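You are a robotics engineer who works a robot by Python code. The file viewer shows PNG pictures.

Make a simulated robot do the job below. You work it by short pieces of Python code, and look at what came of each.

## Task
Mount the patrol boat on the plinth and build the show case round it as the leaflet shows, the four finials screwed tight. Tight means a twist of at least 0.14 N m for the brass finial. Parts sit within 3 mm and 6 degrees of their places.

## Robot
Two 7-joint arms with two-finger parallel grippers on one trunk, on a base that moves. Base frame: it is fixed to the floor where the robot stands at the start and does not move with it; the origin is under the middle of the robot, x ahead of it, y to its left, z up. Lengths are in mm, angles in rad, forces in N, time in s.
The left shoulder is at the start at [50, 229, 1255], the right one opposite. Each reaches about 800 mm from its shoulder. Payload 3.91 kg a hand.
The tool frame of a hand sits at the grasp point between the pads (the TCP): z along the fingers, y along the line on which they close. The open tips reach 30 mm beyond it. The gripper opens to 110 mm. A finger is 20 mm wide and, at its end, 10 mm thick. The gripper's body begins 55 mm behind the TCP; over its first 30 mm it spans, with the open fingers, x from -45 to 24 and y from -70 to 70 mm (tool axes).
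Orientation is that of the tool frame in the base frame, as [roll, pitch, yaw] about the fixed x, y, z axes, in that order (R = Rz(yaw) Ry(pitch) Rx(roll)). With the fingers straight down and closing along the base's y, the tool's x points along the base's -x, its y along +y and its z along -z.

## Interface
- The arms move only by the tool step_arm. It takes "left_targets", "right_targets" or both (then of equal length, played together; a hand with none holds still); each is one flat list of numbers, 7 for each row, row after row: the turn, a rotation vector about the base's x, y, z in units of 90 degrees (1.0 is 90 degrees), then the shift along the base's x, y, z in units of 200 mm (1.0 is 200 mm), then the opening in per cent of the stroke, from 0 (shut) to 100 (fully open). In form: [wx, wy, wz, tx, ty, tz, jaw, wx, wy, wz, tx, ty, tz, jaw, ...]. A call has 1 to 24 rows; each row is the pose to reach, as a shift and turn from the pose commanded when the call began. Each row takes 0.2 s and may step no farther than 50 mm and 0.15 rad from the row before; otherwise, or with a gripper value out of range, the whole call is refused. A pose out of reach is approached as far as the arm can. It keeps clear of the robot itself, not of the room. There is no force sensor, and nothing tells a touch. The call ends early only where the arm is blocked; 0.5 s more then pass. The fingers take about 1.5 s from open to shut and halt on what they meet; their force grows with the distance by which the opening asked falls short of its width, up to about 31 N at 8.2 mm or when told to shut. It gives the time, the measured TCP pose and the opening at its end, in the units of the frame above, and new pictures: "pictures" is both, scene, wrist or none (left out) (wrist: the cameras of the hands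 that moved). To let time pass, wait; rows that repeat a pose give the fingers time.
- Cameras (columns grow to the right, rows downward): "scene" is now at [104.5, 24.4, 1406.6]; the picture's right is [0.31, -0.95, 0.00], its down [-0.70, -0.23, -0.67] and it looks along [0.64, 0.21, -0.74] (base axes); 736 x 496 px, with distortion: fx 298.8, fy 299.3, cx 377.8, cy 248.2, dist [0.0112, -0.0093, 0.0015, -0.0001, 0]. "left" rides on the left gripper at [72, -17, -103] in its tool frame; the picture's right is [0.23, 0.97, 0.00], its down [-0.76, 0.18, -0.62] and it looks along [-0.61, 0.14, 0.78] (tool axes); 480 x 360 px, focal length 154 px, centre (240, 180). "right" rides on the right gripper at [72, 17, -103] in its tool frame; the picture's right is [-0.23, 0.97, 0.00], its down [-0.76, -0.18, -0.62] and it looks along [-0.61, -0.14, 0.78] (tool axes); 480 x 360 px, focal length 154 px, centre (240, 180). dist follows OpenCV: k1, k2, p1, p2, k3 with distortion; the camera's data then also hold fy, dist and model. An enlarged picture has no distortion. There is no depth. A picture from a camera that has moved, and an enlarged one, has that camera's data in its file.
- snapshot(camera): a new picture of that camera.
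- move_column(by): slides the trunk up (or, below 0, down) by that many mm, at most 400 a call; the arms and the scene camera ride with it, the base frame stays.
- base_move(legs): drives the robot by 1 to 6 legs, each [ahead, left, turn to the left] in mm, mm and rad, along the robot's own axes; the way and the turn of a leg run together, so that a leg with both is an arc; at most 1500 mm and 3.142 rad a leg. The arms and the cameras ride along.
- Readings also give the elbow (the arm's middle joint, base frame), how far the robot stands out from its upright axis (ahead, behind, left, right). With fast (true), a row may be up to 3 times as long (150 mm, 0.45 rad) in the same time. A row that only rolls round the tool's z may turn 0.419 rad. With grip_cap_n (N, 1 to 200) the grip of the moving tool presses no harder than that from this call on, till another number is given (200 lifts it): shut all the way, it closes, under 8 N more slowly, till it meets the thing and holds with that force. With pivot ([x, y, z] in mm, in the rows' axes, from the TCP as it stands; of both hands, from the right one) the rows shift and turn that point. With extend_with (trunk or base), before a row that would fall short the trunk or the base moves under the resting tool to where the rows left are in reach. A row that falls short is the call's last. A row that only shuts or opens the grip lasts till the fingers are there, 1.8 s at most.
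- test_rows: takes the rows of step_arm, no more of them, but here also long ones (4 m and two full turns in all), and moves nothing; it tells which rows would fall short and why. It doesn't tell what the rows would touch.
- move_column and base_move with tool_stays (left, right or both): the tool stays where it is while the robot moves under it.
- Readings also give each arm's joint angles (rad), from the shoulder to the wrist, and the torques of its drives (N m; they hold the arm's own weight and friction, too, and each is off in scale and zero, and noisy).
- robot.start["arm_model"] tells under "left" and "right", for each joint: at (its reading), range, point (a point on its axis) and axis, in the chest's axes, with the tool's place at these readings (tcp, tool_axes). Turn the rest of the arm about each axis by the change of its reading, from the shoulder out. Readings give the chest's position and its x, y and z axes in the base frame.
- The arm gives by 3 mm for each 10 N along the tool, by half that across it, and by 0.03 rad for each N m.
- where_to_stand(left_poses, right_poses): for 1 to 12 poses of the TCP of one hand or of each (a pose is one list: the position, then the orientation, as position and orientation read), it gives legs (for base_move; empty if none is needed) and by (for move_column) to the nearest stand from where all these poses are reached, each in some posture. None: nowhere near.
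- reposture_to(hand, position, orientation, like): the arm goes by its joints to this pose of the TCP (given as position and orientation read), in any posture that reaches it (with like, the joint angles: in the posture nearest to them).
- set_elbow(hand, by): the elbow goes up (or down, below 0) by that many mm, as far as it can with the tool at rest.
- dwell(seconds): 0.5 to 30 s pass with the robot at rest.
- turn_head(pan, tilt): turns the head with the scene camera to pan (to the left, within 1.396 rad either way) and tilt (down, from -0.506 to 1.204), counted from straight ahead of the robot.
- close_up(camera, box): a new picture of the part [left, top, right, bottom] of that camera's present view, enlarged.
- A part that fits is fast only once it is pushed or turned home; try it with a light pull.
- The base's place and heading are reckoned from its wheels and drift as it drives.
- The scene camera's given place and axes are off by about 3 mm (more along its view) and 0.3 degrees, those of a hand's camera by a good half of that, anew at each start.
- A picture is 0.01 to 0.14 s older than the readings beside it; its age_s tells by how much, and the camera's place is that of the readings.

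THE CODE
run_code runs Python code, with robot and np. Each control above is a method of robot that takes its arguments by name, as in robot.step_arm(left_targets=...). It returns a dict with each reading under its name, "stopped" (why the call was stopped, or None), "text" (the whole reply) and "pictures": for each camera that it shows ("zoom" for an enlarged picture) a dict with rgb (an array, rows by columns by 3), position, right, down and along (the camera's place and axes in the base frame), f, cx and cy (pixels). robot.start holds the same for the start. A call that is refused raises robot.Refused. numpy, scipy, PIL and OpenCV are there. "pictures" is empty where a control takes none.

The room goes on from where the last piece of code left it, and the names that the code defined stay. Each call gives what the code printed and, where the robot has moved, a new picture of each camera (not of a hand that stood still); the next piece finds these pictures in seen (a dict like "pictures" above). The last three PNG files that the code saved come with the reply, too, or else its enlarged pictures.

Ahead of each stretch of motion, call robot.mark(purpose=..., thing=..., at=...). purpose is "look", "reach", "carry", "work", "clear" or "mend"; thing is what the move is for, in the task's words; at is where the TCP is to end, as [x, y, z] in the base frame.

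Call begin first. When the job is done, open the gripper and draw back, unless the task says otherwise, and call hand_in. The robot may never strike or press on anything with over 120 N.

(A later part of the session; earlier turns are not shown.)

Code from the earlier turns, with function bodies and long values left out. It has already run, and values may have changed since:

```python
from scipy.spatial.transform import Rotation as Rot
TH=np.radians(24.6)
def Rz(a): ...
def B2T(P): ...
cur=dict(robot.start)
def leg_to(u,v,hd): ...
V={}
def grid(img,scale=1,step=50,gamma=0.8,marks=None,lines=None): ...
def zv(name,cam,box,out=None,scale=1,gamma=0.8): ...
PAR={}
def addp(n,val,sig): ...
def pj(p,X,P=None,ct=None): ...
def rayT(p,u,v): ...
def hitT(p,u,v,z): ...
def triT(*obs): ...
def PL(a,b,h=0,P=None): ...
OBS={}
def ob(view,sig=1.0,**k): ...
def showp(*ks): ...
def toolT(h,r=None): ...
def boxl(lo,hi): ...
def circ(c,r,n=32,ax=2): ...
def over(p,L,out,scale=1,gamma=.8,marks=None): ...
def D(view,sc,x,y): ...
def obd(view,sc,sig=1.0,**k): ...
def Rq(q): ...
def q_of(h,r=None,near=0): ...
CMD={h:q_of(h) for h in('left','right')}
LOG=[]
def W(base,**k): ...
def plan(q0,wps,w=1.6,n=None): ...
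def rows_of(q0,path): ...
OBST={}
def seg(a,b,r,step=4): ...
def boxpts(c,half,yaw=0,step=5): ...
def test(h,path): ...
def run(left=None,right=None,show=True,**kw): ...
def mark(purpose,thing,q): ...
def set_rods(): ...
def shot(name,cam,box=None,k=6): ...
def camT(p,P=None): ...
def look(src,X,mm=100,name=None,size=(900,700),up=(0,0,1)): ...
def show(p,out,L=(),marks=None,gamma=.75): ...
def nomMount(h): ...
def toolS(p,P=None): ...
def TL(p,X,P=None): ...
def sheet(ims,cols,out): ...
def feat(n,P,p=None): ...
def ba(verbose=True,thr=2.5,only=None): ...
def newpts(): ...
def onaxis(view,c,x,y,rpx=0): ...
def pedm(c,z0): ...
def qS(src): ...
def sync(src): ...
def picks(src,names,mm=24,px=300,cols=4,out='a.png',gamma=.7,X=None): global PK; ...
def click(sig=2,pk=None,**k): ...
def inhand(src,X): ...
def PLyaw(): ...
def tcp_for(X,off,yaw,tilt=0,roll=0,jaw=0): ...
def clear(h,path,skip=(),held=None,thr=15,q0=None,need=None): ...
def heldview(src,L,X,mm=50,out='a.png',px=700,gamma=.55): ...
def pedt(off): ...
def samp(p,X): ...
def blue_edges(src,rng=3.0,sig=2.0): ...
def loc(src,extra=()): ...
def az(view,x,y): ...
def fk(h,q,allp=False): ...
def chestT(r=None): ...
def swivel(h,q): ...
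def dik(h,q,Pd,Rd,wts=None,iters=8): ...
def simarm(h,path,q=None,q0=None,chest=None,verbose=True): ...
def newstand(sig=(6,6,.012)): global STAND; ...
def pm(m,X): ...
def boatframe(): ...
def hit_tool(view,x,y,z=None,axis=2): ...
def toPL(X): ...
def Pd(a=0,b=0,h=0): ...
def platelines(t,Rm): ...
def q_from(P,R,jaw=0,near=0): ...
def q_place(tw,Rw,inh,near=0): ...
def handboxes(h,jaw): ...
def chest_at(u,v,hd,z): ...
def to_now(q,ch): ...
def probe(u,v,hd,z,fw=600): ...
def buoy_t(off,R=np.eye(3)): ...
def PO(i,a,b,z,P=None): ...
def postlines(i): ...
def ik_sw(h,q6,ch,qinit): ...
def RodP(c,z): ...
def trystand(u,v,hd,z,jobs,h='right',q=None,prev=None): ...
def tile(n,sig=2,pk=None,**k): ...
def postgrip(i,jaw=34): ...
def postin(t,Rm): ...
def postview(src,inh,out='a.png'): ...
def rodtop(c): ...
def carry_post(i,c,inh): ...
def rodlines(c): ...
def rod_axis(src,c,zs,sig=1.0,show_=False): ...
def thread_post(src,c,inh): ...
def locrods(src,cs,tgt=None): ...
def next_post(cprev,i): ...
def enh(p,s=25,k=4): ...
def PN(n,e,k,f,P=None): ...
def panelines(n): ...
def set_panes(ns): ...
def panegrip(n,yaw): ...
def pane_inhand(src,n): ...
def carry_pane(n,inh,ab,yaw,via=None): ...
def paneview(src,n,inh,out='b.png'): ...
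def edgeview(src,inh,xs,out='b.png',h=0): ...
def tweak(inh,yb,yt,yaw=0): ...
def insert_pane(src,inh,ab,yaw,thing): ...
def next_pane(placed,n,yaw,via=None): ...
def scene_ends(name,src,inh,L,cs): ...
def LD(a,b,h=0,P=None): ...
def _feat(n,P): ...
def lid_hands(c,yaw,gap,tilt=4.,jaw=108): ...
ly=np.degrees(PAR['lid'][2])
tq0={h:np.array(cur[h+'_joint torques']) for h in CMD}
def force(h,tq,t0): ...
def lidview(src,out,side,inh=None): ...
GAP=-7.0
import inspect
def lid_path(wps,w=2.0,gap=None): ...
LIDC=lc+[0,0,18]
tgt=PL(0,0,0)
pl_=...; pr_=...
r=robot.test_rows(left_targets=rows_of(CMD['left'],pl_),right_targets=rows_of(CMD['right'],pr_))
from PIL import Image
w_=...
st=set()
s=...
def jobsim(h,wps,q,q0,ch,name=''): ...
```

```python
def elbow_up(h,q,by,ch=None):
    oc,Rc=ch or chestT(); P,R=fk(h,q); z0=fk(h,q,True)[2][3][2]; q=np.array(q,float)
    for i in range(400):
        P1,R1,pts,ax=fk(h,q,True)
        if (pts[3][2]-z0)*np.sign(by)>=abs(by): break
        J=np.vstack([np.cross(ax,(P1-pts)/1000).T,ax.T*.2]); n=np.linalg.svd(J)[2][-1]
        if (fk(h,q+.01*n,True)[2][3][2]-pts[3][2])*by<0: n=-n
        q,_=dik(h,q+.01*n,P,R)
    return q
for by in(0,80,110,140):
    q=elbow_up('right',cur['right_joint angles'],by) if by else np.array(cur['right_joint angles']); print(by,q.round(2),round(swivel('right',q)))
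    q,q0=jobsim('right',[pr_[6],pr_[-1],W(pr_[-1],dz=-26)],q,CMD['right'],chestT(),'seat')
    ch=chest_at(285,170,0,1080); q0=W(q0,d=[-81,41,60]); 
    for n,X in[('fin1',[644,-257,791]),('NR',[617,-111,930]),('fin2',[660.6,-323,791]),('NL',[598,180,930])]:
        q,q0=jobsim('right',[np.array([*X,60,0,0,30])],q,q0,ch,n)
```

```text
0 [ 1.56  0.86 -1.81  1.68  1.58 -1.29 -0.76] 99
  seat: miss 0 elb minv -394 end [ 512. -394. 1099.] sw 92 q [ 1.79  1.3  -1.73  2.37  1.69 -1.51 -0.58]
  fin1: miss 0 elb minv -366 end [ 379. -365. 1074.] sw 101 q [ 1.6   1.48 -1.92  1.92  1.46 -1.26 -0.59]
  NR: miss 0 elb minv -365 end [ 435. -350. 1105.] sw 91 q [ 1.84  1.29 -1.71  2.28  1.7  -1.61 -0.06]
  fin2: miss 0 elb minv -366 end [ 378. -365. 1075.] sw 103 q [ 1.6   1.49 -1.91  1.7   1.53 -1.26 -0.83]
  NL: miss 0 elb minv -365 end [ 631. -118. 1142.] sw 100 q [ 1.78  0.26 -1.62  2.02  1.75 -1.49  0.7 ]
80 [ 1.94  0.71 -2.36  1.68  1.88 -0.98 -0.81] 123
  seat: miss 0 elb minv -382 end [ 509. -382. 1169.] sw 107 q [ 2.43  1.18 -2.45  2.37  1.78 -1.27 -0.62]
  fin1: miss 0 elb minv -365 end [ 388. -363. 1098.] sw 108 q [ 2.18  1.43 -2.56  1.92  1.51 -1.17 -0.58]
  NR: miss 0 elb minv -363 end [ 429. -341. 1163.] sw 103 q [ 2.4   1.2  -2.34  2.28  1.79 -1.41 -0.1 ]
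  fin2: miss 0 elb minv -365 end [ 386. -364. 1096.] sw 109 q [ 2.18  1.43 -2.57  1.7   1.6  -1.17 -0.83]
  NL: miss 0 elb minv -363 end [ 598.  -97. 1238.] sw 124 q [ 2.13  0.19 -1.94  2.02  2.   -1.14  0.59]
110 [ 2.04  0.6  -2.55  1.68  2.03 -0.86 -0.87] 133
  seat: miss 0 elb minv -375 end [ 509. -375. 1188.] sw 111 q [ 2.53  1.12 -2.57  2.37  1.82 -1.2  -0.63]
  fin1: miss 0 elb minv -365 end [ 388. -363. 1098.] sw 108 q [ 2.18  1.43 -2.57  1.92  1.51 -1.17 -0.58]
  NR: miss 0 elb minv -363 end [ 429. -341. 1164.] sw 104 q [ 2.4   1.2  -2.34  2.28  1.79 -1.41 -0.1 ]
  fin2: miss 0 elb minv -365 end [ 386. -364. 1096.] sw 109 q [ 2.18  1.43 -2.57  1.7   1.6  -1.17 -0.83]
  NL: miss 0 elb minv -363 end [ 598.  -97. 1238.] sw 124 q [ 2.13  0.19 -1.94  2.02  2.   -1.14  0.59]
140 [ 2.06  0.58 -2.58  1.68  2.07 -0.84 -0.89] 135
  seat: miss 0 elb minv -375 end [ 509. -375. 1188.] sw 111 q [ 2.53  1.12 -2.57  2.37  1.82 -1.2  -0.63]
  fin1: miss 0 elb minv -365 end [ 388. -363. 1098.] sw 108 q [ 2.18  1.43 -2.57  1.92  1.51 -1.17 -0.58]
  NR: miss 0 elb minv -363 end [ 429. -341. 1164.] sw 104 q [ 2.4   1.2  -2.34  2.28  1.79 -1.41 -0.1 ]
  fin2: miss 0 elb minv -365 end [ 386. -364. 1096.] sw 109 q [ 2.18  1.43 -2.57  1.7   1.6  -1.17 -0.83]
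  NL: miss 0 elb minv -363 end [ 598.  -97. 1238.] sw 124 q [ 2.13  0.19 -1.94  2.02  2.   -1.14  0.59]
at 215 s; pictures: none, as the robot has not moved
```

```python
seen_=set()
for n,p in V.items():
    if 'cur' in p and p['cur']['time_s'] not in seen_:
        c=p['cur']; seen_.add(c['time_s']); x=c['robot x, y, heading']; out=[]
        for h,i,s in(('right',3,-1),('left',2,1)):
            e=Rz(-x[2])@(np.array(c[h+'_elbow'])-[x[0],x[1],0]); out.append(f"{h} lat {s*e[1]:.0f} extra {c['stands out'][i]-s*e[1]:.0f} q4 {c[h+'_joint angles'][3]:.2f} sw {swivel(h,c[h+'_joint angles']):.0f}")
        print(n,out)
p=shot('S9','scene'); 
a=look('S9',[700,-467,759],500,'S9w',(1100,800)); show(a,'a.png',[np.array([[u,v,759] for u in np.linspace(538,1190,20)]) for v in(-467,-447)])
```

```text
tmp ['right lat 379 extra 69 q4 1.77 sw 58', 'left lat 444 extra 70 q4 1.48 sw 81']
R1 ['right lat 294 extra 69 q4 1.44 sw 34', 'left lat 450 extra 64 q4 1.48 sw 81']
R2 ['right lat 484 extra 74 q4 2.00 sw 79', 'left lat 450 extra 64 q4 1.48 sw 81']
R3 ['right lat 466 extra 73 q4 1.78 sw 81', 'left lat 450 extra 64 q4 1.48 sw 81']
R4 ['right lat 256 extra 68 q4 1.49 sw 39', 'left lat 449 extra 65 q4 1.48 sw 81']
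hv ['right lat 517 extra 67 q4 2.34 sw 82', 'left lat 507 extra 61 q4 2.01 sw 91']
R5 ['right lat 251 extra 71 q4 1.45 sw 39', 'left lat 449 extra 65 q4 1.48 sw 81']
R6 ['right lat 478 extra 74 q4 1.86 sw 70', 'left lat 440 extra 74 q4 1.48 sw 81']
R7 ['right lat 511 extra 68 q4 1.75 sw 94', 'left lat 444 extra 70 q4 1.48 sw 81']
R8 ['right lat 388 extra 71 q4 1.72 sw 53', 'left lat 444 extra 70 q4 1.48 sw 81']
R9 ['right lat 385 extra 72 q4 1.68 sw 53', 'left lat 444 extra 70 q4 1.48 sw 81']
R10 ['right lat 487 extra 108 q4 1.18 sw 84', 'left lat 444 extra 70 q4 1.48 sw 81']
R11 ['right lat 487 extra 108 q4 1.18 sw 84', 'left lat 444 extra 70 q4 1.48 sw 81']
R12 ['right lat 382 extra 69 q4 1.80 sw 58', 'left lat 444 extra 70 q4 1.48 sw 81']
R13 ['right lat 382 extra 69 q4 1.78 sw 58', 'left lat 445 extra 69 q4 1.48 sw 81']
R14 ['right lat 383 extra 67 q4 1.78 sw 58', 'left lat 444 extra 70 q4 1.48 sw 81']
R16 ['right lat 530 extra 60 q4 1.69 sw 116', 'left lat 444 extra 70 q4 1.48 sw 81']
R17 ['right lat 530 extra 60 q4 1.69 sw 116', 'left lat 444 extra 70 q4 1.48 sw 81']
R18 ['right lat 391 extra 69 q4 1.99 sw 47', 'left lat 444 extra 70 q4 1.48 sw 81']
R19 ['right lat 391 extra 67 q4 1.97 sw 47', 'left lat 444 extra 70 q4 1.48 sw 81']
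S4 ['right lat 494 extra 77 q4 1.99 sw 68', 'left lat 527 extra 257 q4 1.29 sw 69']
L4 ['right lat 495 extra 76 q4 1.99 sw 68', 'left lat 543 extra 296 q4 0.81 sw 100']
L5 ['right lat 495 extra 76 q4 1.99 sw 68', 'left lat 542 extra 297 q4 0.79 sw 106']
L6 ['right lat 494 extra 77 q4 1.99 sw 68', 'left lat 283 extra 59 q4 1.27 sw 97']
L7 ['right lat 494 extra 77 q4 1.99 sw 68', 'left lat 281 extra 61 q4 1.27 sw 97']
L8 ['right lat 493 extra 78 q4 1.99 sw 68', 'left lat 281 extra 61 q4 1.27 sw 98']
L9 ['right lat 495 extra 76 q4 1.99 sw 68', 'left lat 544 extra 225 q4 1.18 sw 98']
L10 ['right lat 495 extra 76 q4 1.99 sw 68', 'left lat 540 extra 229 q4 1.16 sw 102']
L11 ['right lat 494 extra 77 q4 1.99 sw 68', 'left lat 437 extra 55 q4 2.21 sw 92']
L12 ['right lat 494 extra 77 q4 1.99 sw 68', 'left lat 434 extra 56 q4 2.20 sw 92']
R20 ['right lat 501 extra 62 q4 1.60 sw 81', 'left lat 503 extra 65 q4 2.01 sw 91']
R21 ['right lat 474 extra 66 q4 1.42 sw 84', 'left lat 503 extra 65 q4 2.01 sw 91']
R22 ['right lat 477 extra 63 q4 1.43 sw 84', 'left lat 503 extra 65 q4 2.01 sw 91']
R24 ['right lat 515 extra 63 q4 2.25 sw 90', 'left lat 504 extra 64 q4 2.01 sw 91']
R25 ['right lat 484 extra 66 q4 1.32 sw 87', 'left lat 504 extra 64 q4 2.01 sw 91']
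R26 ['right lat 263 extra 53 q4 1.67 sw 77', 'left lat 505 extra 63 q4 2.01 sw 91']
R27 ['right lat 265 extra 51 q4 1.58 sw 77', 'left lat 504 extra 64 q4 2.01 sw 91']
R28 ['right lat 489 extra 61 q4 1.14 sw 92', 'left lat 504 extra 64 q4 2.01 sw 91']
R29 ['right lat 269 extra 62 q4 2.05 sw 80', 'left lat 503 extra 65 q4 2.01 sw 91']
R30 ['right lat 276 extra 57 q4 1.97 sw 79', 'left lat 505 extra 63 q4 2.01 sw 91']
R31 ['right lat 486 extra 114 q4 0.92 sw 95', 'left lat 506 extra 62 q4 2.01 sw 91']
R32 ['right lat 481 extra 65 q4 1.90 sw 84', 'left lat 506 extra 62 q4 2.01 sw 91']
R33 ['right lat 473 extra 65 q4 1.83 sw 90', 'left lat 506 extra 62 q4 2.01 sw 91']
R34 ['right lat 468 extra 64 q4 1.38 sw 80', 'left lat 501 extra 66 q4 1.99 sw 86']
R35 ['right lat 464 extra 64 q4 1.34 sw 82', 'left lat 501 extra 66 q4 1.99 sw 86']
R36 ['right lat 235 extra 62 q4 1.89 sw 95', 'left lat 501 extra 66 q4 1.99 sw 86']
R37 ['right lat 239 extra 56 q4 1.96 sw 95', 'left lat 507 extra 60 q4 1.99 sw 85']
R38 ['right lat 499 extra 56 q4 1.21 sw 93', 'left lat 500 extra 68 q4 1.99 sw 86']
R39 ['right lat 501 extra 60 q4 2.29 sw 86', 'left lat 503 extra 64 q4 1.99 sw 86']
R40 ['right lat 511 extra 56 q4 2.39 sw 92', 'left lat 502 extra 65 q4 1.99 sw 86']
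R41 ['right lat 452 extra 72 q4 1.04 sw 92', 'left lat 505 extra 62 q4 1.98 sw 86']
R42 ['right lat 382 extra 58 q4 2.02 sw 94', 'left lat 503 extra 64 q4 1.99 sw 86']
R43 ['right lat 383 extra 60 q4 2.10 sw 95', 'left lat 502 extra 65 q4 1.98 sw 86']
R44 ['right lat 428 extra 95 q4 0.83 sw 93', 'left lat 503 extra 64 q4 1.99 sw 86']
R45 ['right lat 392 extra 61 q4 2.36 sw 101', 'left lat 503 extra 64 q4 1.99 sw 86']
R46 ['right lat 383 extra 60 q4 2.48 sw 100', 'left lat 498 extra 69 q4 1.99 sw 86']
R47 ['right lat 457 extra 66 q4 1.67 sw 98', 'left lat 377 extra 62 q4 1.62 sw 88']
R48 ['right lat 447 extra 70 q4 1.66 sw 100', 'left lat 370 extra 62 q4 1.61 sw 89']
R49 ['right lat 448 extra 71 q4 1.68 sw 99', 'left lat 374 extra 57 q4 1.62 sw 89']
S9 shot 77.7 s 1792.8000000000002 2358.0 1638.0
at 215 s; pictures: a.png
```

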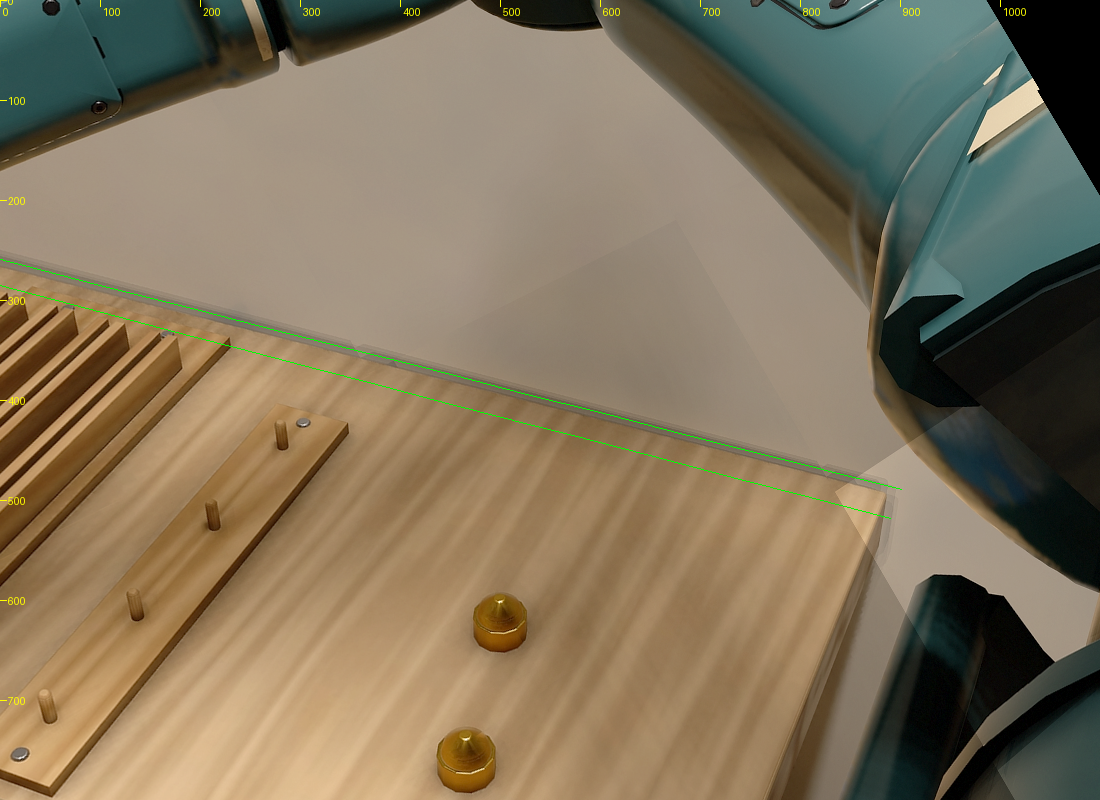

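```python
oc,Rc=chestT(); e=Rc@fk('right',np.array(cur['right_joint angles']),True)[2][3]+oc; print('fk elbow',e,'read',B2T(cur['right_elbow']),'st7',PAR['st7'])
assert abs(e[1]-B2T(cur['right_elbow'])[1])<5
tgt=PL(0,0,0); tgt[2]=913
P,pl_,pr_=lid_path([(LIDC+[-6,-1,75],ly+.5,22),(np.array([812,56,926]),ly+1,22),(np.array([tgt[0]+25,tgt[1]+3,926]),PLyaw(),24),(tgt,PLyaw(),12)],2.5)
mark('carry','lid',lid_hands(tgt,PLyaw(),GAP)['right'])
r=run(left=pl_,right=pr_); LIDC=tgt.copy(); LIDY=PLyaw()
print(cur['stands out'])
for h in('left','right'): print(h,force(h,cur[h+'_joint torques'],tq0[h]))
shot('R50','right'); shot('L16','left')
lidview('R50','a.png',0); lidview('L16','b.png',0)
```

```text
fk elbow [ 630.1  -322.21 1073.46] read [ 629.02 -319.66 1074.2 ] st7 [-0.59  0.01 -0.  ]
left t 219.2 at [651.46 211.29 935.2  -86.12   2.52   0.09 106.  ] err [-0.63  7.24  0.94  0.02 -1.48  0.09] 
   q [1.639, 0.606, -1.44, 2.33, 1.719, -1.614, 0.236] tq [10.78, -4.32, 8.85, -1.79, -1.1, 4.8, 0.03] elbow [ 681.14  516.76 1098.6 ] chest z 1076.5
right t 219.2 at [ 675.4  -132.43  933.4    93.68    2.46    0.03  107.3 ] err [ 0.94 -4.6  -0.86 -0.17 -1.54  0.03] 
   q [1.827, 1.292, -1.655, 2.354, 1.761, -1.6, -0.574] tq [7.53, -6.92, 5.36, 2.17, 3.77, 3.87, -0.02] elbow [ 517.56 -388.95 1099.7 ] chest z 1076.5
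[382.0, 295.0, 450.0, 582.0]
left [  5.77 -26.11 -10.14]
right [  4.98  33.25 -20.3 ]
R50 shot 15.5 s 921.1 1440.0 1080.0
L16 shot 16.2 s 921.1 1440.0 1080.0
at 219 s; pictures: scene, right, left, a.png, b.png
```

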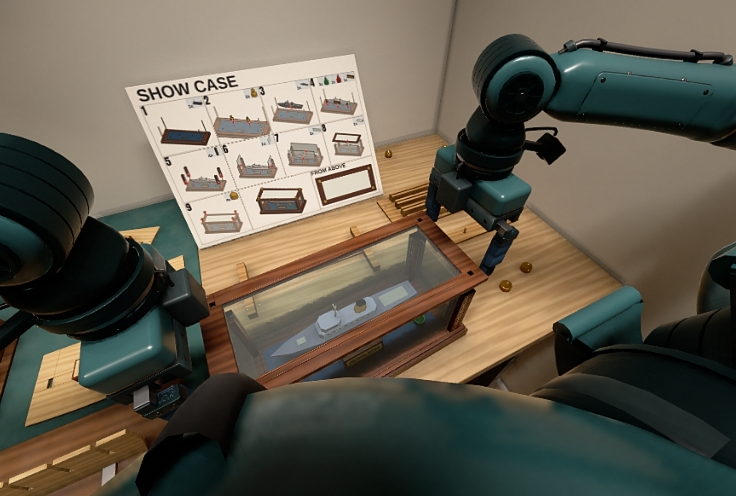

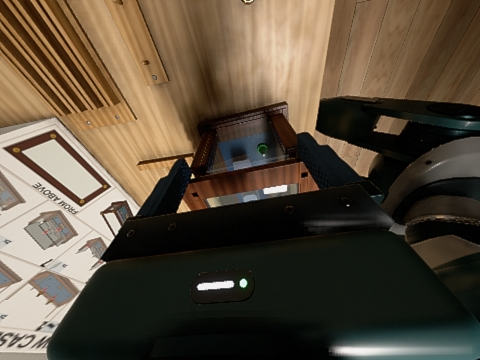

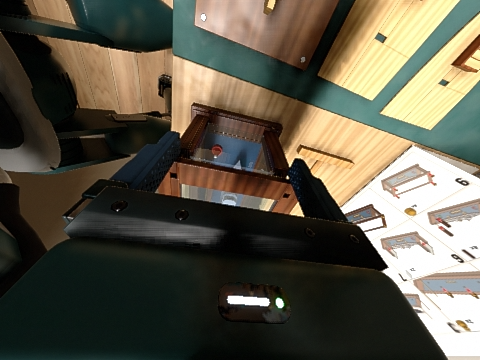

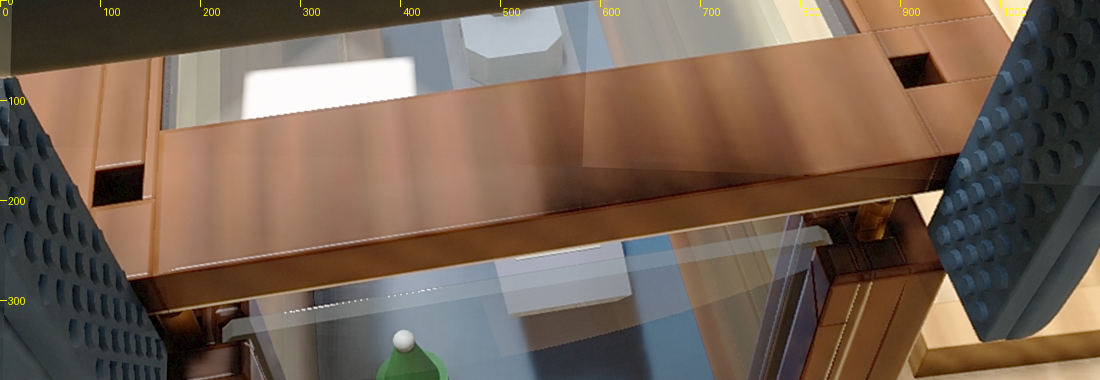

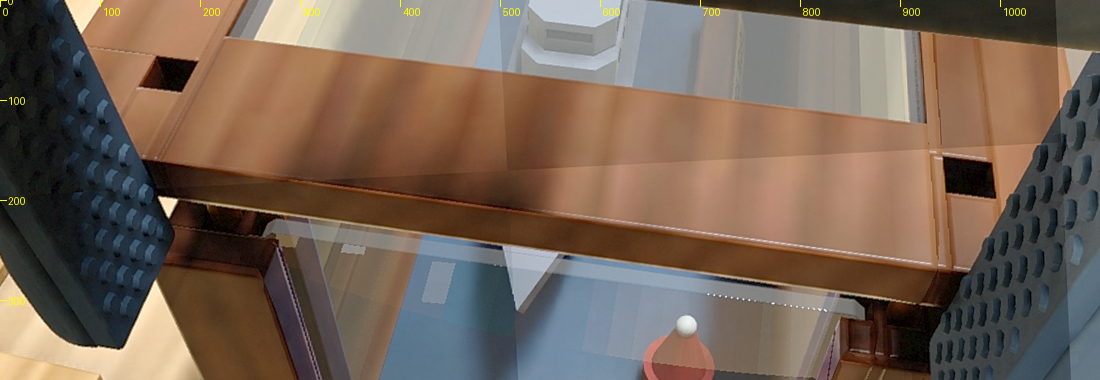

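```python
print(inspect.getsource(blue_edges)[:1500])
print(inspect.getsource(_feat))
def plinth_lines():
    L=[]
    for c in('NL','NR','FL','FR'):
        T=rodtop(c); L.append(np.array([T,T-[0,0,16]]))
    return L
for s,out,b in(('R50','a.png',-146),('L16','b.png',146)):
    o,R=toolS(s); p=look(s,PL(0,b,55),210,s+'c',(1300,800),up=-R[:,2]); show(p,out,plinth_lines(),marks=[feat('gball',PAR),feat('rball',PAR)],gamma=.6)
```

```text
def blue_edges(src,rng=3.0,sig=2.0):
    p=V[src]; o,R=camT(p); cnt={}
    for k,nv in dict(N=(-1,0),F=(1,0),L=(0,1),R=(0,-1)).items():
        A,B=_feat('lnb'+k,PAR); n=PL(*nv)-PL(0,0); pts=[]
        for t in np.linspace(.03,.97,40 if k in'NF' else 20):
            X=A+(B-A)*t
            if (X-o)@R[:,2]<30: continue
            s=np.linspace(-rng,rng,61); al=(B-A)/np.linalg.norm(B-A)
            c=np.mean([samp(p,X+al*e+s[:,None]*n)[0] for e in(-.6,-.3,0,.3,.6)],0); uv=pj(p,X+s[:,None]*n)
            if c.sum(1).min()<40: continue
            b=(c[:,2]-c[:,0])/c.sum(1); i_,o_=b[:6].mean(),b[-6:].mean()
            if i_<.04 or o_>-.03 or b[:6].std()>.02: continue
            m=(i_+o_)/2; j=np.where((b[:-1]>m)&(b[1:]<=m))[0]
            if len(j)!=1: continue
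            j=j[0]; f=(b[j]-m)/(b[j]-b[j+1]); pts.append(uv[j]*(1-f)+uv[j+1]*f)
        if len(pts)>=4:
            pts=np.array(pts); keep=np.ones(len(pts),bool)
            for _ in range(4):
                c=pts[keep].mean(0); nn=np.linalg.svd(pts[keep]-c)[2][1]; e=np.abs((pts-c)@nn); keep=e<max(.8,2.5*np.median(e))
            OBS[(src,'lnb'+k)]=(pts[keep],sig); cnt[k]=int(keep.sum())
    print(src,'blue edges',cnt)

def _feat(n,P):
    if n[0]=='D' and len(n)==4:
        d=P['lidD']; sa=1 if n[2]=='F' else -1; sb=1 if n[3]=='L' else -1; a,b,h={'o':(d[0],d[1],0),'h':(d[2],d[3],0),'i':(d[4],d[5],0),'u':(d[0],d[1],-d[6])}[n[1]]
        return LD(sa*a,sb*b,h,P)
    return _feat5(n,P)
at 219 s; pictures: a.png, b.png
```

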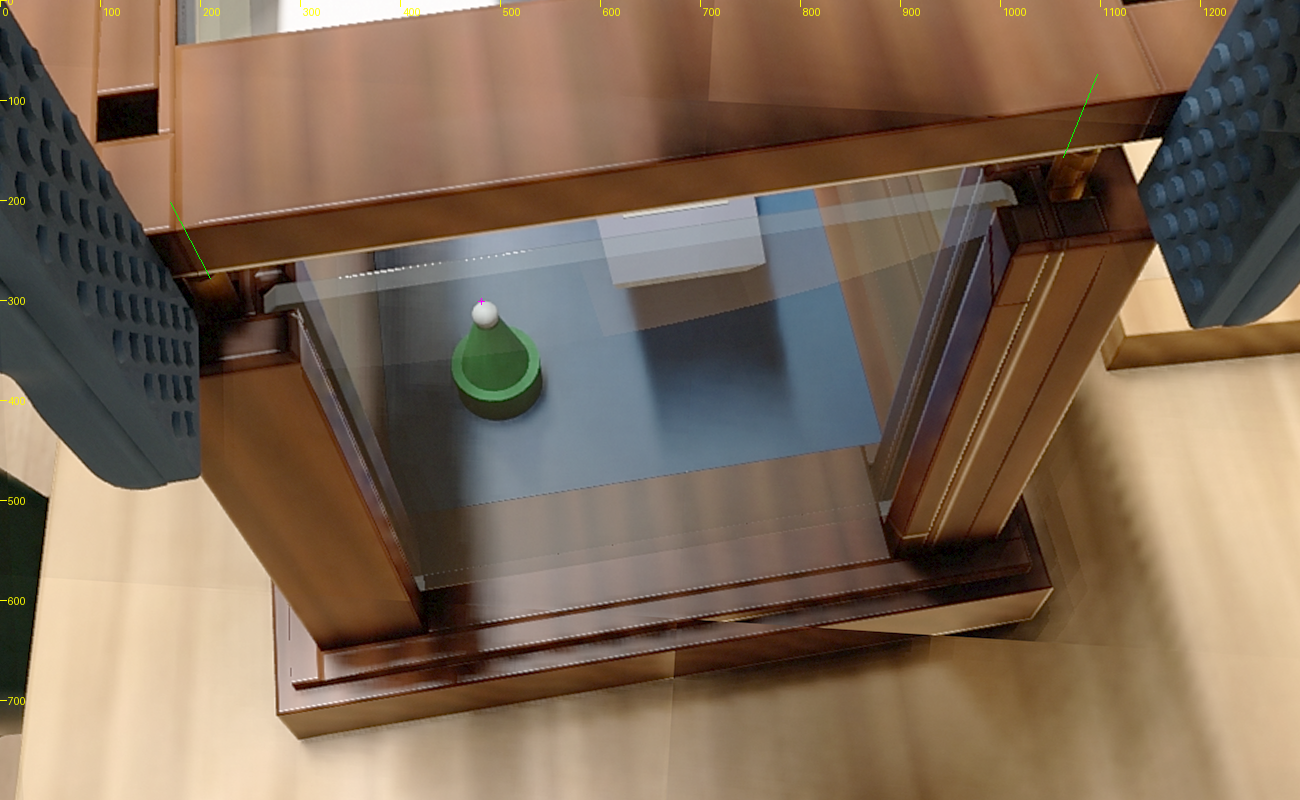

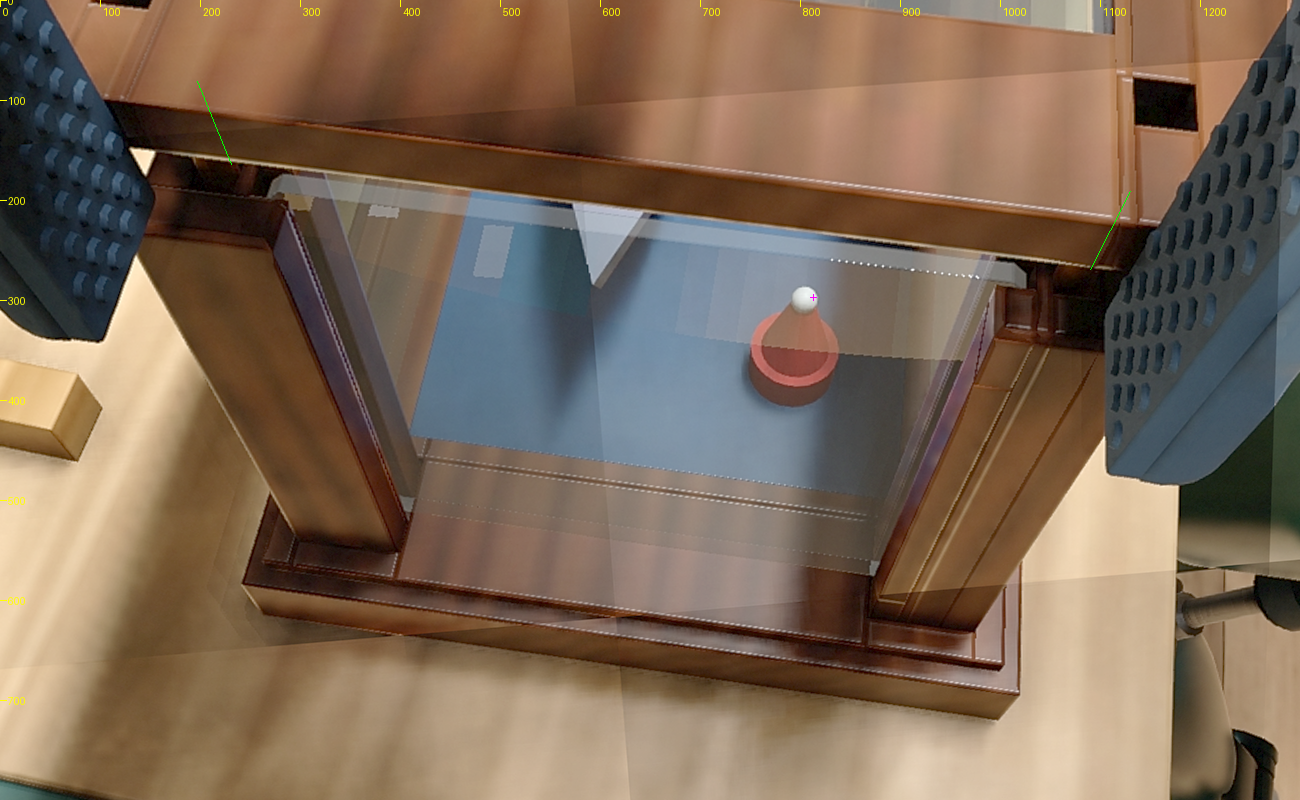

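```python
from collections import Counter
print(Counter(k[1] for k in OBS))
print(PAR.keys())
ob('R50c',2.0,gball=(484.5,315)); ob('L16c',2.0,rball=(804.5,300))
blue_edges('R50'); blue_edges('L16')
ims=[]
for s,c in(('R50','NR'),('R50','FR'),('L16','FL'),('L16','NL')):
    T=rodtop(c); p=look(s,T-[0,0,20],36,s+c,(500,500)); g=p['rgb'].astype(float); g=np.clip(g*min(5,230/max(np.percentile(g,80),1)),0,255)
    ims.append(grid(g,1,50,.6,lines=[pj(p,np.array([T+[0,0,0],T-[0,0,30]]))]))
sheet(ims,2,'a.png')
```

```text
Counter({'lnbN': 39, 'lnbR': 36, 'lnbF': 34, 'lnbL': 29, 'fin1': 17, 'pinNR': 12, 'fin2': 11, 'pinNL': 10, 'deck': 10, 'rodNR': 9, 'red': 9, 'pinMR': 8, 'fin3': 8, 'rodFL': 7, 'blueNL': 7, 'blueFR': 7, 'rodFR': 7, 'tippn': 7, 'tipmn': 7, 'fin4': 7, 'green': 7, 'blk': 7, 'rodNL': 6, 'blueFL': 6, 'pedB': 6, 'plNR': 6, 'bow': 6, 'gball': 6, 'scr2': 6, 'blueNR': 5, 'plFL': 5, 'plFR': 5, 'plNL': 5, 'bat1': 5, 'bat2': 5, 'scr1': 5, 'DhFL': 5, 'DhFR': 5, 'DhNR': 5, 'DiFL': 5, 'DiFR': 5, 'DiNR': 5, 'cornFR': 4, 'pinML': 4, 'pedA': 4, 'rackc': 4, 'P1hFR': 4, 'P1hNR': 4, 'P1hNL': 4, 'P1hFL': 4, 'DoFL': 4, 'DoFR': 4, 'DoNR': 4, 'cornNL': 3, 'cornFL': 3, 'pFR': 3, 'pNR': 3, 'yardF': 3, 'kFL': 3, 'kNL': 3, 'dk2': 3, 'b2c': 3, 'P3hFR': 3, 'P3hNR': 3, 'P3hNL': 3, 'P3hFL': 3, 'P3bNL': 3, 'P2bFL': 3, 'P2bNL': 3, 'P2bNR': 3, 'lnrNL': 3, 'lnrFR': 3, 'QDRvm': 3, 'QCRvm': 3, 'QBLvm': 3, 'QBRvm': 3, 'QALvm': 3, 'rball': 3, 'DhNL': 3, 'DiNL': 3, 'tippf': 2, 'tipmf': 2, 'pedML': 2, 'stF': 2, 'stN': 2, 'shF': 2, 'hFL': 2, 'hFR': 2, 'hNR': 2, 'hNL': 2, 'mast': 2, 'kFR': 2, 'rib6': 2, 'rib5': 2, 'P2hFR': 2, 'P2hNR': 2, 'P2hNL': 2, 'P2hFL': 2, 'P4bNL': 2, 'P3bFL': 2, 'P3bNR': 2, 'P1bNL': 2, 'P1bNR': 2, 'lnrFL': 2, 'QDLvm': 2, 'QCLvm': 2, 'QARvm': 2, 'QDLcf': 2, 'QDLcn': 2, 'QDLbn': 2, 'QCLcf':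 2, 'QCLcn': 2, 'QCLbn': 2, 'DuNR': 2, 'DoNL': 2, 'cornNR': 1, 'kNR': 1, 'P4bFL': 1, 'P1bFL': 1, 'P4hNL': 1, 'P4hFL': 1, 'P4hFR': 1, 'P4hNR': 1, 'lnrNR': 1, 'QDLtf': 1, 'QDLtn': 1, 'QDLbf': 1, 'QCLtf': 1, 'QCLtn': 1, 'QCLbf': 1, 'QBLtf': 1, 'QBLtn': 1, 'QBLcf': 1, 'QBLcn': 1, 'DuNL': 1})
dict_keys(['m_scene', 'm_left', 'm_right', 'st0', 'st1', 'pl', 'dH', 'dB', 'dR', 'dP', 'dY', 'sh_scene_0.0', 'sh_left_0.0', 'sh_scene_2.3', 'sh_right_2.3', 'pt_fin2', 'pt_fin1', 'pt_pedB', 'pt_plNL', 'pt_pedA', 'pt_bow', 'pt_plNR', 'pt_plFR', 'pt_plFL', 'fing', 'pt_fin3', 'pt_fin4', 'w_right_2.3', 'sh_right_6.1', 'w_right_6.1', 'sh_left_2.3', 'w_left_2.3', 'sh_scene_6.1', 'w_right_8.3', 'sh_right_8.3', 'w_right_11.9', 'hC', 'sh_right_11.9', 'w_right_13.3', 'sh_right_13.3', 'st2', 'sh_right_18.4', 'sh_scene_18.4', 'pt_pedML', 'w_right_21.0', 'sh_right_21.0', 'sh_right_23.6', 'sh_right_25.1', 'pt_pNR', 'pt_stN', 'pt_hFL', 'pt_stF', 'pt_hNL', 'pt_yardF', 'pt_hNR', 'pt_hFR', 'pt_pFR', 'pt_shF', 'pt_mast', 'sh_right_29.6', 'sh_right_33.2', 'pt_kNR', 'pt_kFR', 'pt_kNL', 'pt_kFL', 'sh_right_34.6', 'sh_scene_34.6', 'sh_right_35.9', 'sh_right_36.8', 'sh_right_41.8', 'sh_right_46.2', 'sh_right_47.4', 'pt_bat1', 'pt_rackc', 'pt_green', 'pt_deck', 'pt_rib5', 'pt_blk', 'pt_rib6', 'pt_bat2', 'pt_red', 'sh_left_18.4', 'st3', 'st4', 'st5', 'sh_scene_70.0', 'sh_left_70.0', 'w_left_71.5', 'sh_left_71.5', 'w_left_73.4', 'sh_left_73.4', 'sh_left_78.6', 'sh_left_79.8', 'sh_left_81.1', 'sh_left_87.3', 'w_left_89.0', 'pt_b2c', 'pt_dk2', 'sh_left_89.0', 'sh_left_93.4', 'sh_left_94.6', 'po1', 'po2', 'po3', 'po4', 'poD', 'pt_gBL', 'pt_gCR', 'pt_gAR', 'pt_gAL', 'pt_gDL', 'pt_gBR', 'pt_gCL', 'pt_gDR', 'st6', 'sh_right_104.6', 'sh_scene_104.6', 'sh_right_106.3', 'sh_right_109.8', 'sh_right_112.8', 'sh_right_120.7',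 'sh_right_123.7', 'sh_right_133.6', 'sh_right_136.8', 'sh_right_146.2', 'pt_gball', 'pt_rball', 'sh_right_149.1', 'st7', 'pnA', 'pnB', 'pnC', 'pnD', 'pnS', 'sh_scene_158.1', 'sh_right_158.1', 'pt_scr1', 'pt_scr2', 'sh_right_159.9', 'sh_right_164.4', 'sh_right_168.1', 'sh_right_173.8', 'sh_right_178.3', 'sh_right_182.1', 'sh_right_187.4', 'sh_right_191.0', 'sh_scene_191.0', 'sh_right_194.8', 'sh_right_199.7', 'sh_right_203.8', 'sh_scene_203.8', 'sh_right_207.4', 'lid', 'lidD', 'sh_right_212.4', 'sh_left_212.4'])
R50 blue edges {'F': 14}
L16 blue edges {'F': 16, 'L': 17}
at 219 s; pictures: a.png
```

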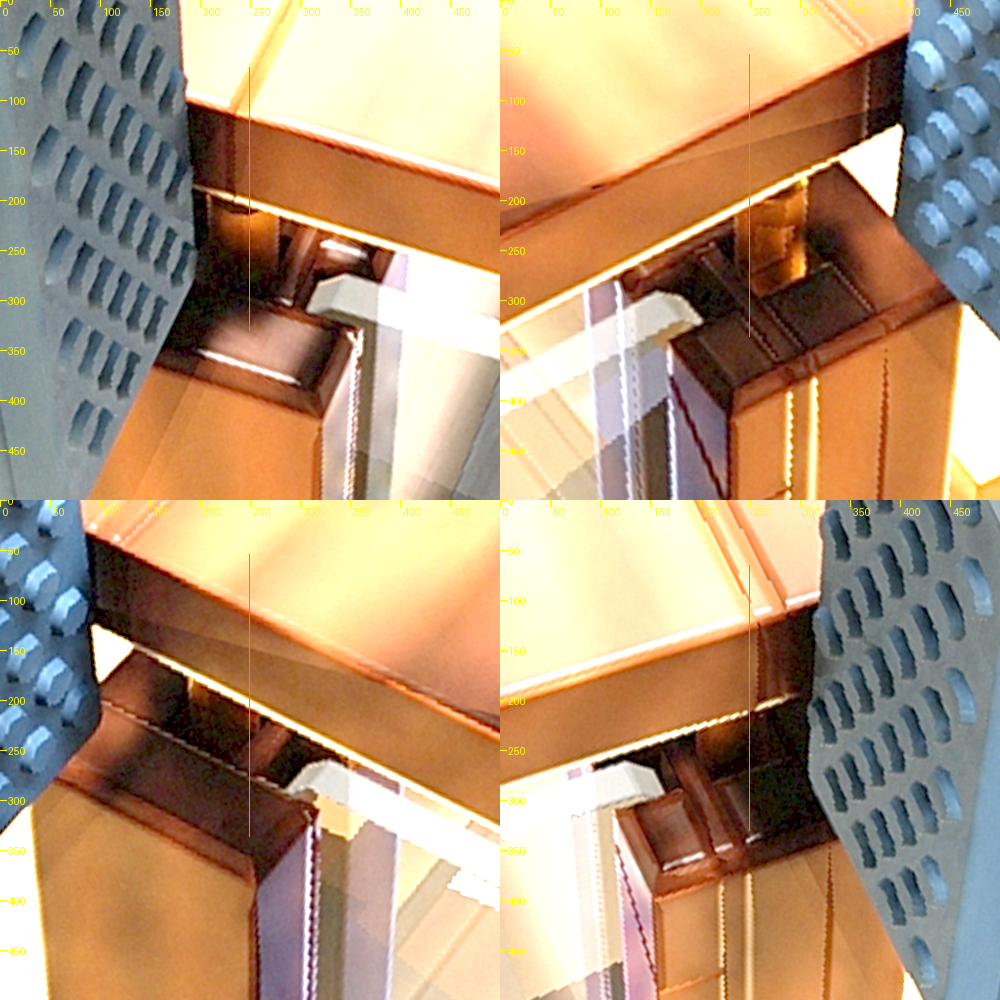

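```python
OBS[('R50NR','lnrNR')]=(np.array([[243.,225],[243,245],[243,260]]),3.)
OBS[('R50FR','lnrFR')]=(np.array([[272.,210],[272,235],[272,260]]),3.)
OBS[('L16FL','lnrFL')]=(np.array([[223.,205],[223,220],[223,235]]),3.)
OBS[('L16NL','lnrNL')]=(np.array([[232.,240],[232,250],[232,260]]),5.)
OBS[('R50c','lnbR')]=(np.array([[480.,503],[600,484.5],[700,469],[870,443]]),2.)
print(toPL(feat('cornFR',PAR)),toPL(feat('cornNL',PAR)))
picks('R50',['cornNR','cornFR','blueFR','fin1'],24,300,4,'a.png'); pk1=PK
picks('L16',['cornNL','cornFL','blueFL','deck'],24,300,4,'b.png'); pk2=PK
ims=[]
for s,c,(x,y) in(('R50','NR',(118,185)),('R50','FR',(916,70)),('L16','FL',(169,73)),('L16','NL',(969,177))):
    X=TL(s,hit_tool(s+'v',x,y,14)); o,R=toolS(s); p=look(s,X,16,s+'h'+c,(300,300),up=-R[:,2]); ims.append(grid(p['rgb'],1,50,.6))
sheet(ims,4,'c.png')
```

```text
[  75.36 -165.7    -3.52] [-75.36 165.7   -3.52]
at 219 s; pictures: a.png, b.png, c.png
```

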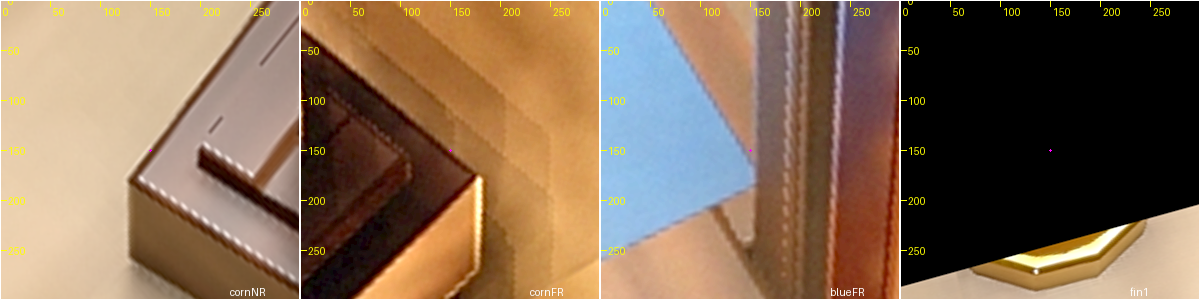

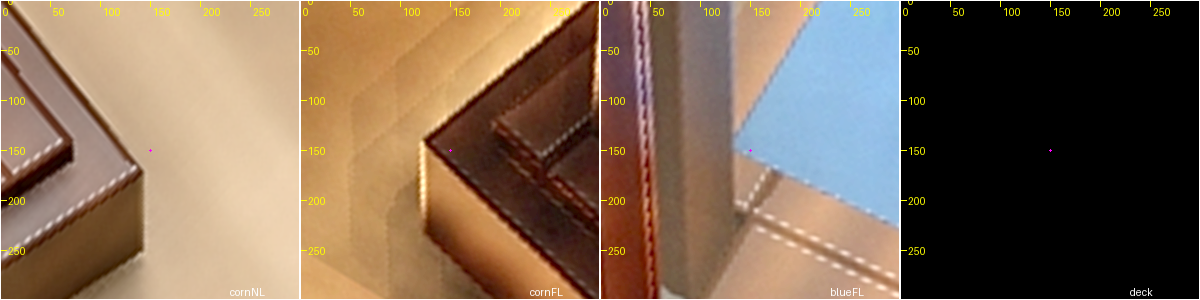

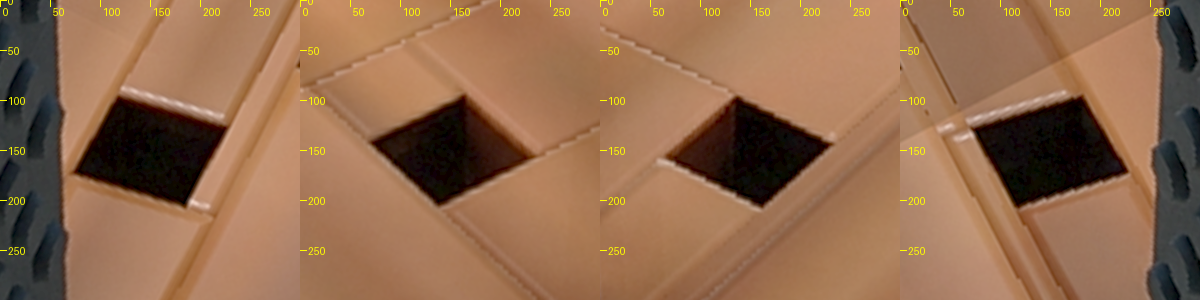

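```python
click(5,pk1,cornNR=(128,179),cornFR=(480,176)); click(5,pk2,cornNL=(143,167),cornFL=(423,141),blueFL=(734,149))
loc('R50'); loc('L16')
print(qS('R50'),qS('L16'))
HC={'NR':('R50hNR',151,150),'FR':('R50hFR',153,148),'FL':('L16hFL',150,151),'NL':('L16hNL',150,151)}
from scipy.optimize import least_squares
def fit_lid(HC,x0):
    def res(x):
        R=Rot.from_euler('ZYX',x[3:],degrees=True).as_matrix(); out=[]
        for c,(v,px,py) in HC.items():
            X=x[:3]+R@[56*(1 if c[0]=='F' else -1),146*(1 if c[1]=='L' else -1),8]; o,d=rayT(V[v],px,py); e=(X-o)-d*((X-o)@d); out+=list(e)
        return out
    s=least_squares(res,x0); return s.x,np.round(s.fun.reshape(-1,3),2)
x,rs=fit_lid(HC,[*LIDC,LIDY,0,0]); print(x,toPL(x[:3]),x[3]-PLyaw()); print(rs)
for c,(v,px,py) in HC.items():
    s=v[:3]; X=TL(s,hit_tool(v,px,py,14)); print(c,'by tool plane',toPL(X)-toPL(rodtop(c)))
for s,a,b in(('R50','NR','FR'),('L16','NL','FL')):
    for z in(919,920,921,922,923):
        A=hitT(*HC[a],z); B=hitT(*HC[b],z); print(s,z,round(np.linalg.norm(A-B),2),(toPL(A)-toPL(rodtop(a)))[:2],(toPL(B)-toPL(rodtop(b)))[:2])
```

```text
shot corr [-1.22  1.3   0.36] [3.62 0.1  0.54] sd [0.29 0.28 0.46]
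shot corr [-0.92 -1.37 -0.3 ] [-0.42  0.18 -0.97] sd [0.31 0.31 0.46]
[ 675.58 -133.23  933.76   93.94    2.56    0.01  108.  ] [651.01 212.11 934.2  -86.32   2.34  -0.04 108.  ]
[663.34  39.51 913.07   3.82  -0.16   0.08] [  0.16   1.39 129.92] -0.03199611335556707
[[-0.06 -0.05 -0.02]
 [ 0.04  0.    0.02]
 [ 0.05  0.07 -0.02]
 [-0.03 -0.02  0.02]]
NR by tool plane [ 0.19  1.31 16.87]
FR by tool plane [ 0.06  1.45 16.86]
FL by tool plane [ 0.31  1.05 17.16]
NL by tool plane [ 0.33  1.59 17.23]
R50 919 113.8 [-0.5   3.13] [1.32 3.26]
R50 920 112.8 [-0.15  2.2 ] [0.68 2.33]
R50 921 111.81 [0.2  1.28] [0.03 1.41]
R50 922 110.82 [0.55 0.35] [-0.61  0.48]
R50 923 109.82 [ 0.91 -0.57] [-1.25 -0.45]
L16 919 114.29 [-0.53 -0.57] [ 1.78 -1.05]
L16 920 113.27 [-0.16  0.36] [ 1.13 -0.12]
L16 921 112.24 [0.21 1.29] [0.47 0.81]
L16 922 111.22 [0.58 2.22] [-0.18  1.75]
L16 923 110.19 [0.95 3.15] [-0.84  2.68]
at 219 s; pictures: none, as the robot has not moved
```

```python
corr=PL(-.16,-1.39,0)-PL(0,0,0)
c1=LIDC+corr+[0,0,-4]; c2=LIDC+corr+[0,0,-17]
P,pl_,pr_=lid_path([(c1,LIDY+.03,3),(c2,LIDY+.03,5)],1.0); print(P[:,:4])
mark('carry','lid',lid_hands(c2-[0,0,8],LIDY,GAP)['right'])
r=run(left=pl_,right=pr_); LIDC=c2.copy(); LIDY+=.03
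for h in('left','right'): print(h,force(h,cur[h+'_joint torques'],tq0[h]))
shot('R51','right',[120,90,400,240]); shot('L17','left',[120,90,400,240])
lidview('R51','a.png',0); lidview('L17','b.png',0)
```

```text
[[663.26  37.76 912.01   3.86]
 [663.22  36.99 909.61   3.88]
 [663.21  36.71 906.03   3.88]
 [663.21  36.71 901.85   3.88]
 [663.21  36.71 897.75   3.88]
 [663.21  36.71 896.     3.88]]
left t 220.7 at [650.79 211.04 918.1  -86.12   2.41  -0.03 106.  ] err [-1.14  8.4   0.84 -0.01 -1.59 -0.03] 
   q [1.602, 0.604, -1.477, 2.335, 1.66, -1.592, 0.237] tq [10.36, -5.38, 8.91, -1.36, -1.24, 4.75, -0.08] elbow [ 682.24  518.45 1086.5 ] chest z 1076.5
right t 220.7 at [ 675.18 -134.09  918.     93.86    2.69    0.26  107.3 ] err [ 0.71 -4.88  0.74 -0.03 -1.31  0.26] 
   q [1.784, 1.306, -1.677, 2.363, 1.71, -1.56, -0.585] tq [7.32, -5.87, 5.23, 3.71, 3.85, 3.83, -0.05] elbow [ 509.   -395.15 1092.9 ] chest z 1076.5
left [  4.63 -27.91 -11.82]
right [  1.28  31.59 -18.88]
R51 shot 9.1 s 921.1 1440.0 1080.0
L17 shot 9.0 s 921.1 1440.0 1080.0
at 221 s; pictures: scene, right, left, a.png, b.png
```

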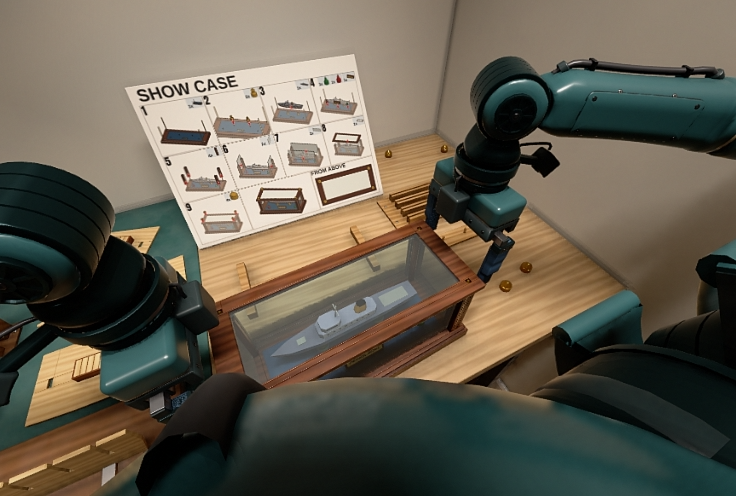

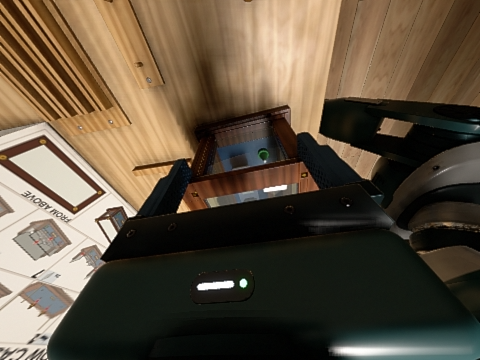

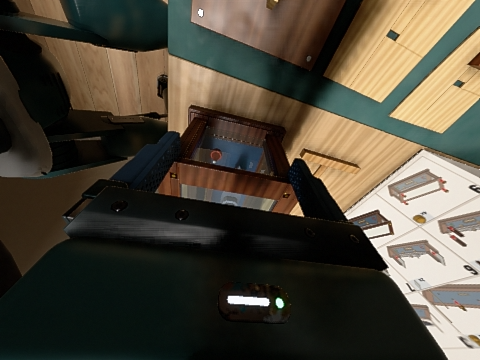

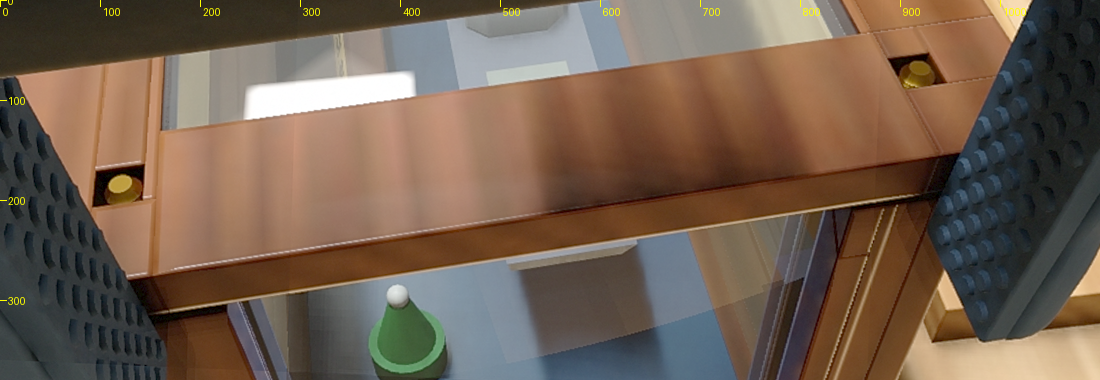

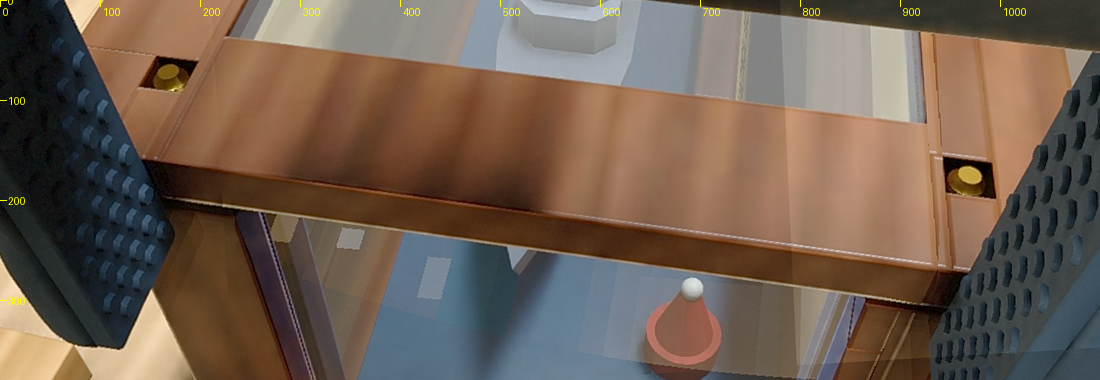

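```python
c3=LIDC+[0,0,-9.3]
P,pl_,pr_=lid_path([(c3,LIDY,4)],1.0)
H0=lid_hands(c3,LIDY,GAP); H1=lid_hands(c3+[0,0,.8],LIDY,0,tilt=3); H2=lid_hands(c3+[0,0,3],LIDY,5,tilt=1); H3=lid_hands(c3+[0,0,42],LIDY,6,tilt=0)
parkL=np.array([666,455,1035,-60,10,0,60.])
upR=W(H3['right'],dz=22,yaw=112,jaw=80)
pl2=plan(H0['left'],[(H1['left'],4),(H2['left'],5),(H3['left'],20),(W(H3['left'],d=[3,50,45],yaw=-80,jaw=95),36),parkL],1.2)
pr2=plan(H0['right'],[(H1['right'],4),(H2['right'],5),(H3['right'],20),(upR,20)],1.2)
OBST['lid']=boxpts(PL(0,0,108.9),[72,162,4],PLyaw()) if False else OBST['lid']
print(len(pl2),len(pr2)); print(pr2)
simarm('left',np.vstack([pl_,pl2])); simarm('right',np.vstack([pr_,pr2]))
```

```text
(c, half, yaw=0, step=5)
13 10
[[ 674.58 -130.84  908.21   93.88    3.76    0.    108.  ]
 [ 674.84 -134.61  908.83   93.88    3.15    0.    108.  ]
 [ 675.05 -137.72  910.11   93.88    2.1     0.    108.  ]
 [ 675.2  -139.88  915.91   93.88    1.01    0.    108.  ]
 [ 675.23 -140.42  933.97   93.88    0.43    0.    108.  ]
 [ 675.25 -140.65  950.47   95.12    0.04    0.    106.09]
 [ 675.25 -140.68  957.86   99.78    0.      0.     98.89]
 [ 675.25 -140.68  964.06  104.89    0.      0.     91.  ]
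 [ 675.25 -140.68  970.13  109.88    0.      0.     83.27]
 [ 675.25 -140.68  972.7   112.      0.      0.     80.  ]]
sim left end q [ 1.76  1.51 -1.19  2.23  1.99 -1.83 -0.22] swivel 74 elbow end [ 450.05  666.08 1090.42] min v 513.0 min z 1079.0 miss 0.0
sim right end q [ 1.9   1.27 -1.58  2.33  1.85 -1.72 -0.88] swivel 88 elbow end [ 516.71 -390.97 1111.74] min v -395.0 min z 1093.0 miss 0.0
at 221 s; pictures: none, as the robot has not moved
```

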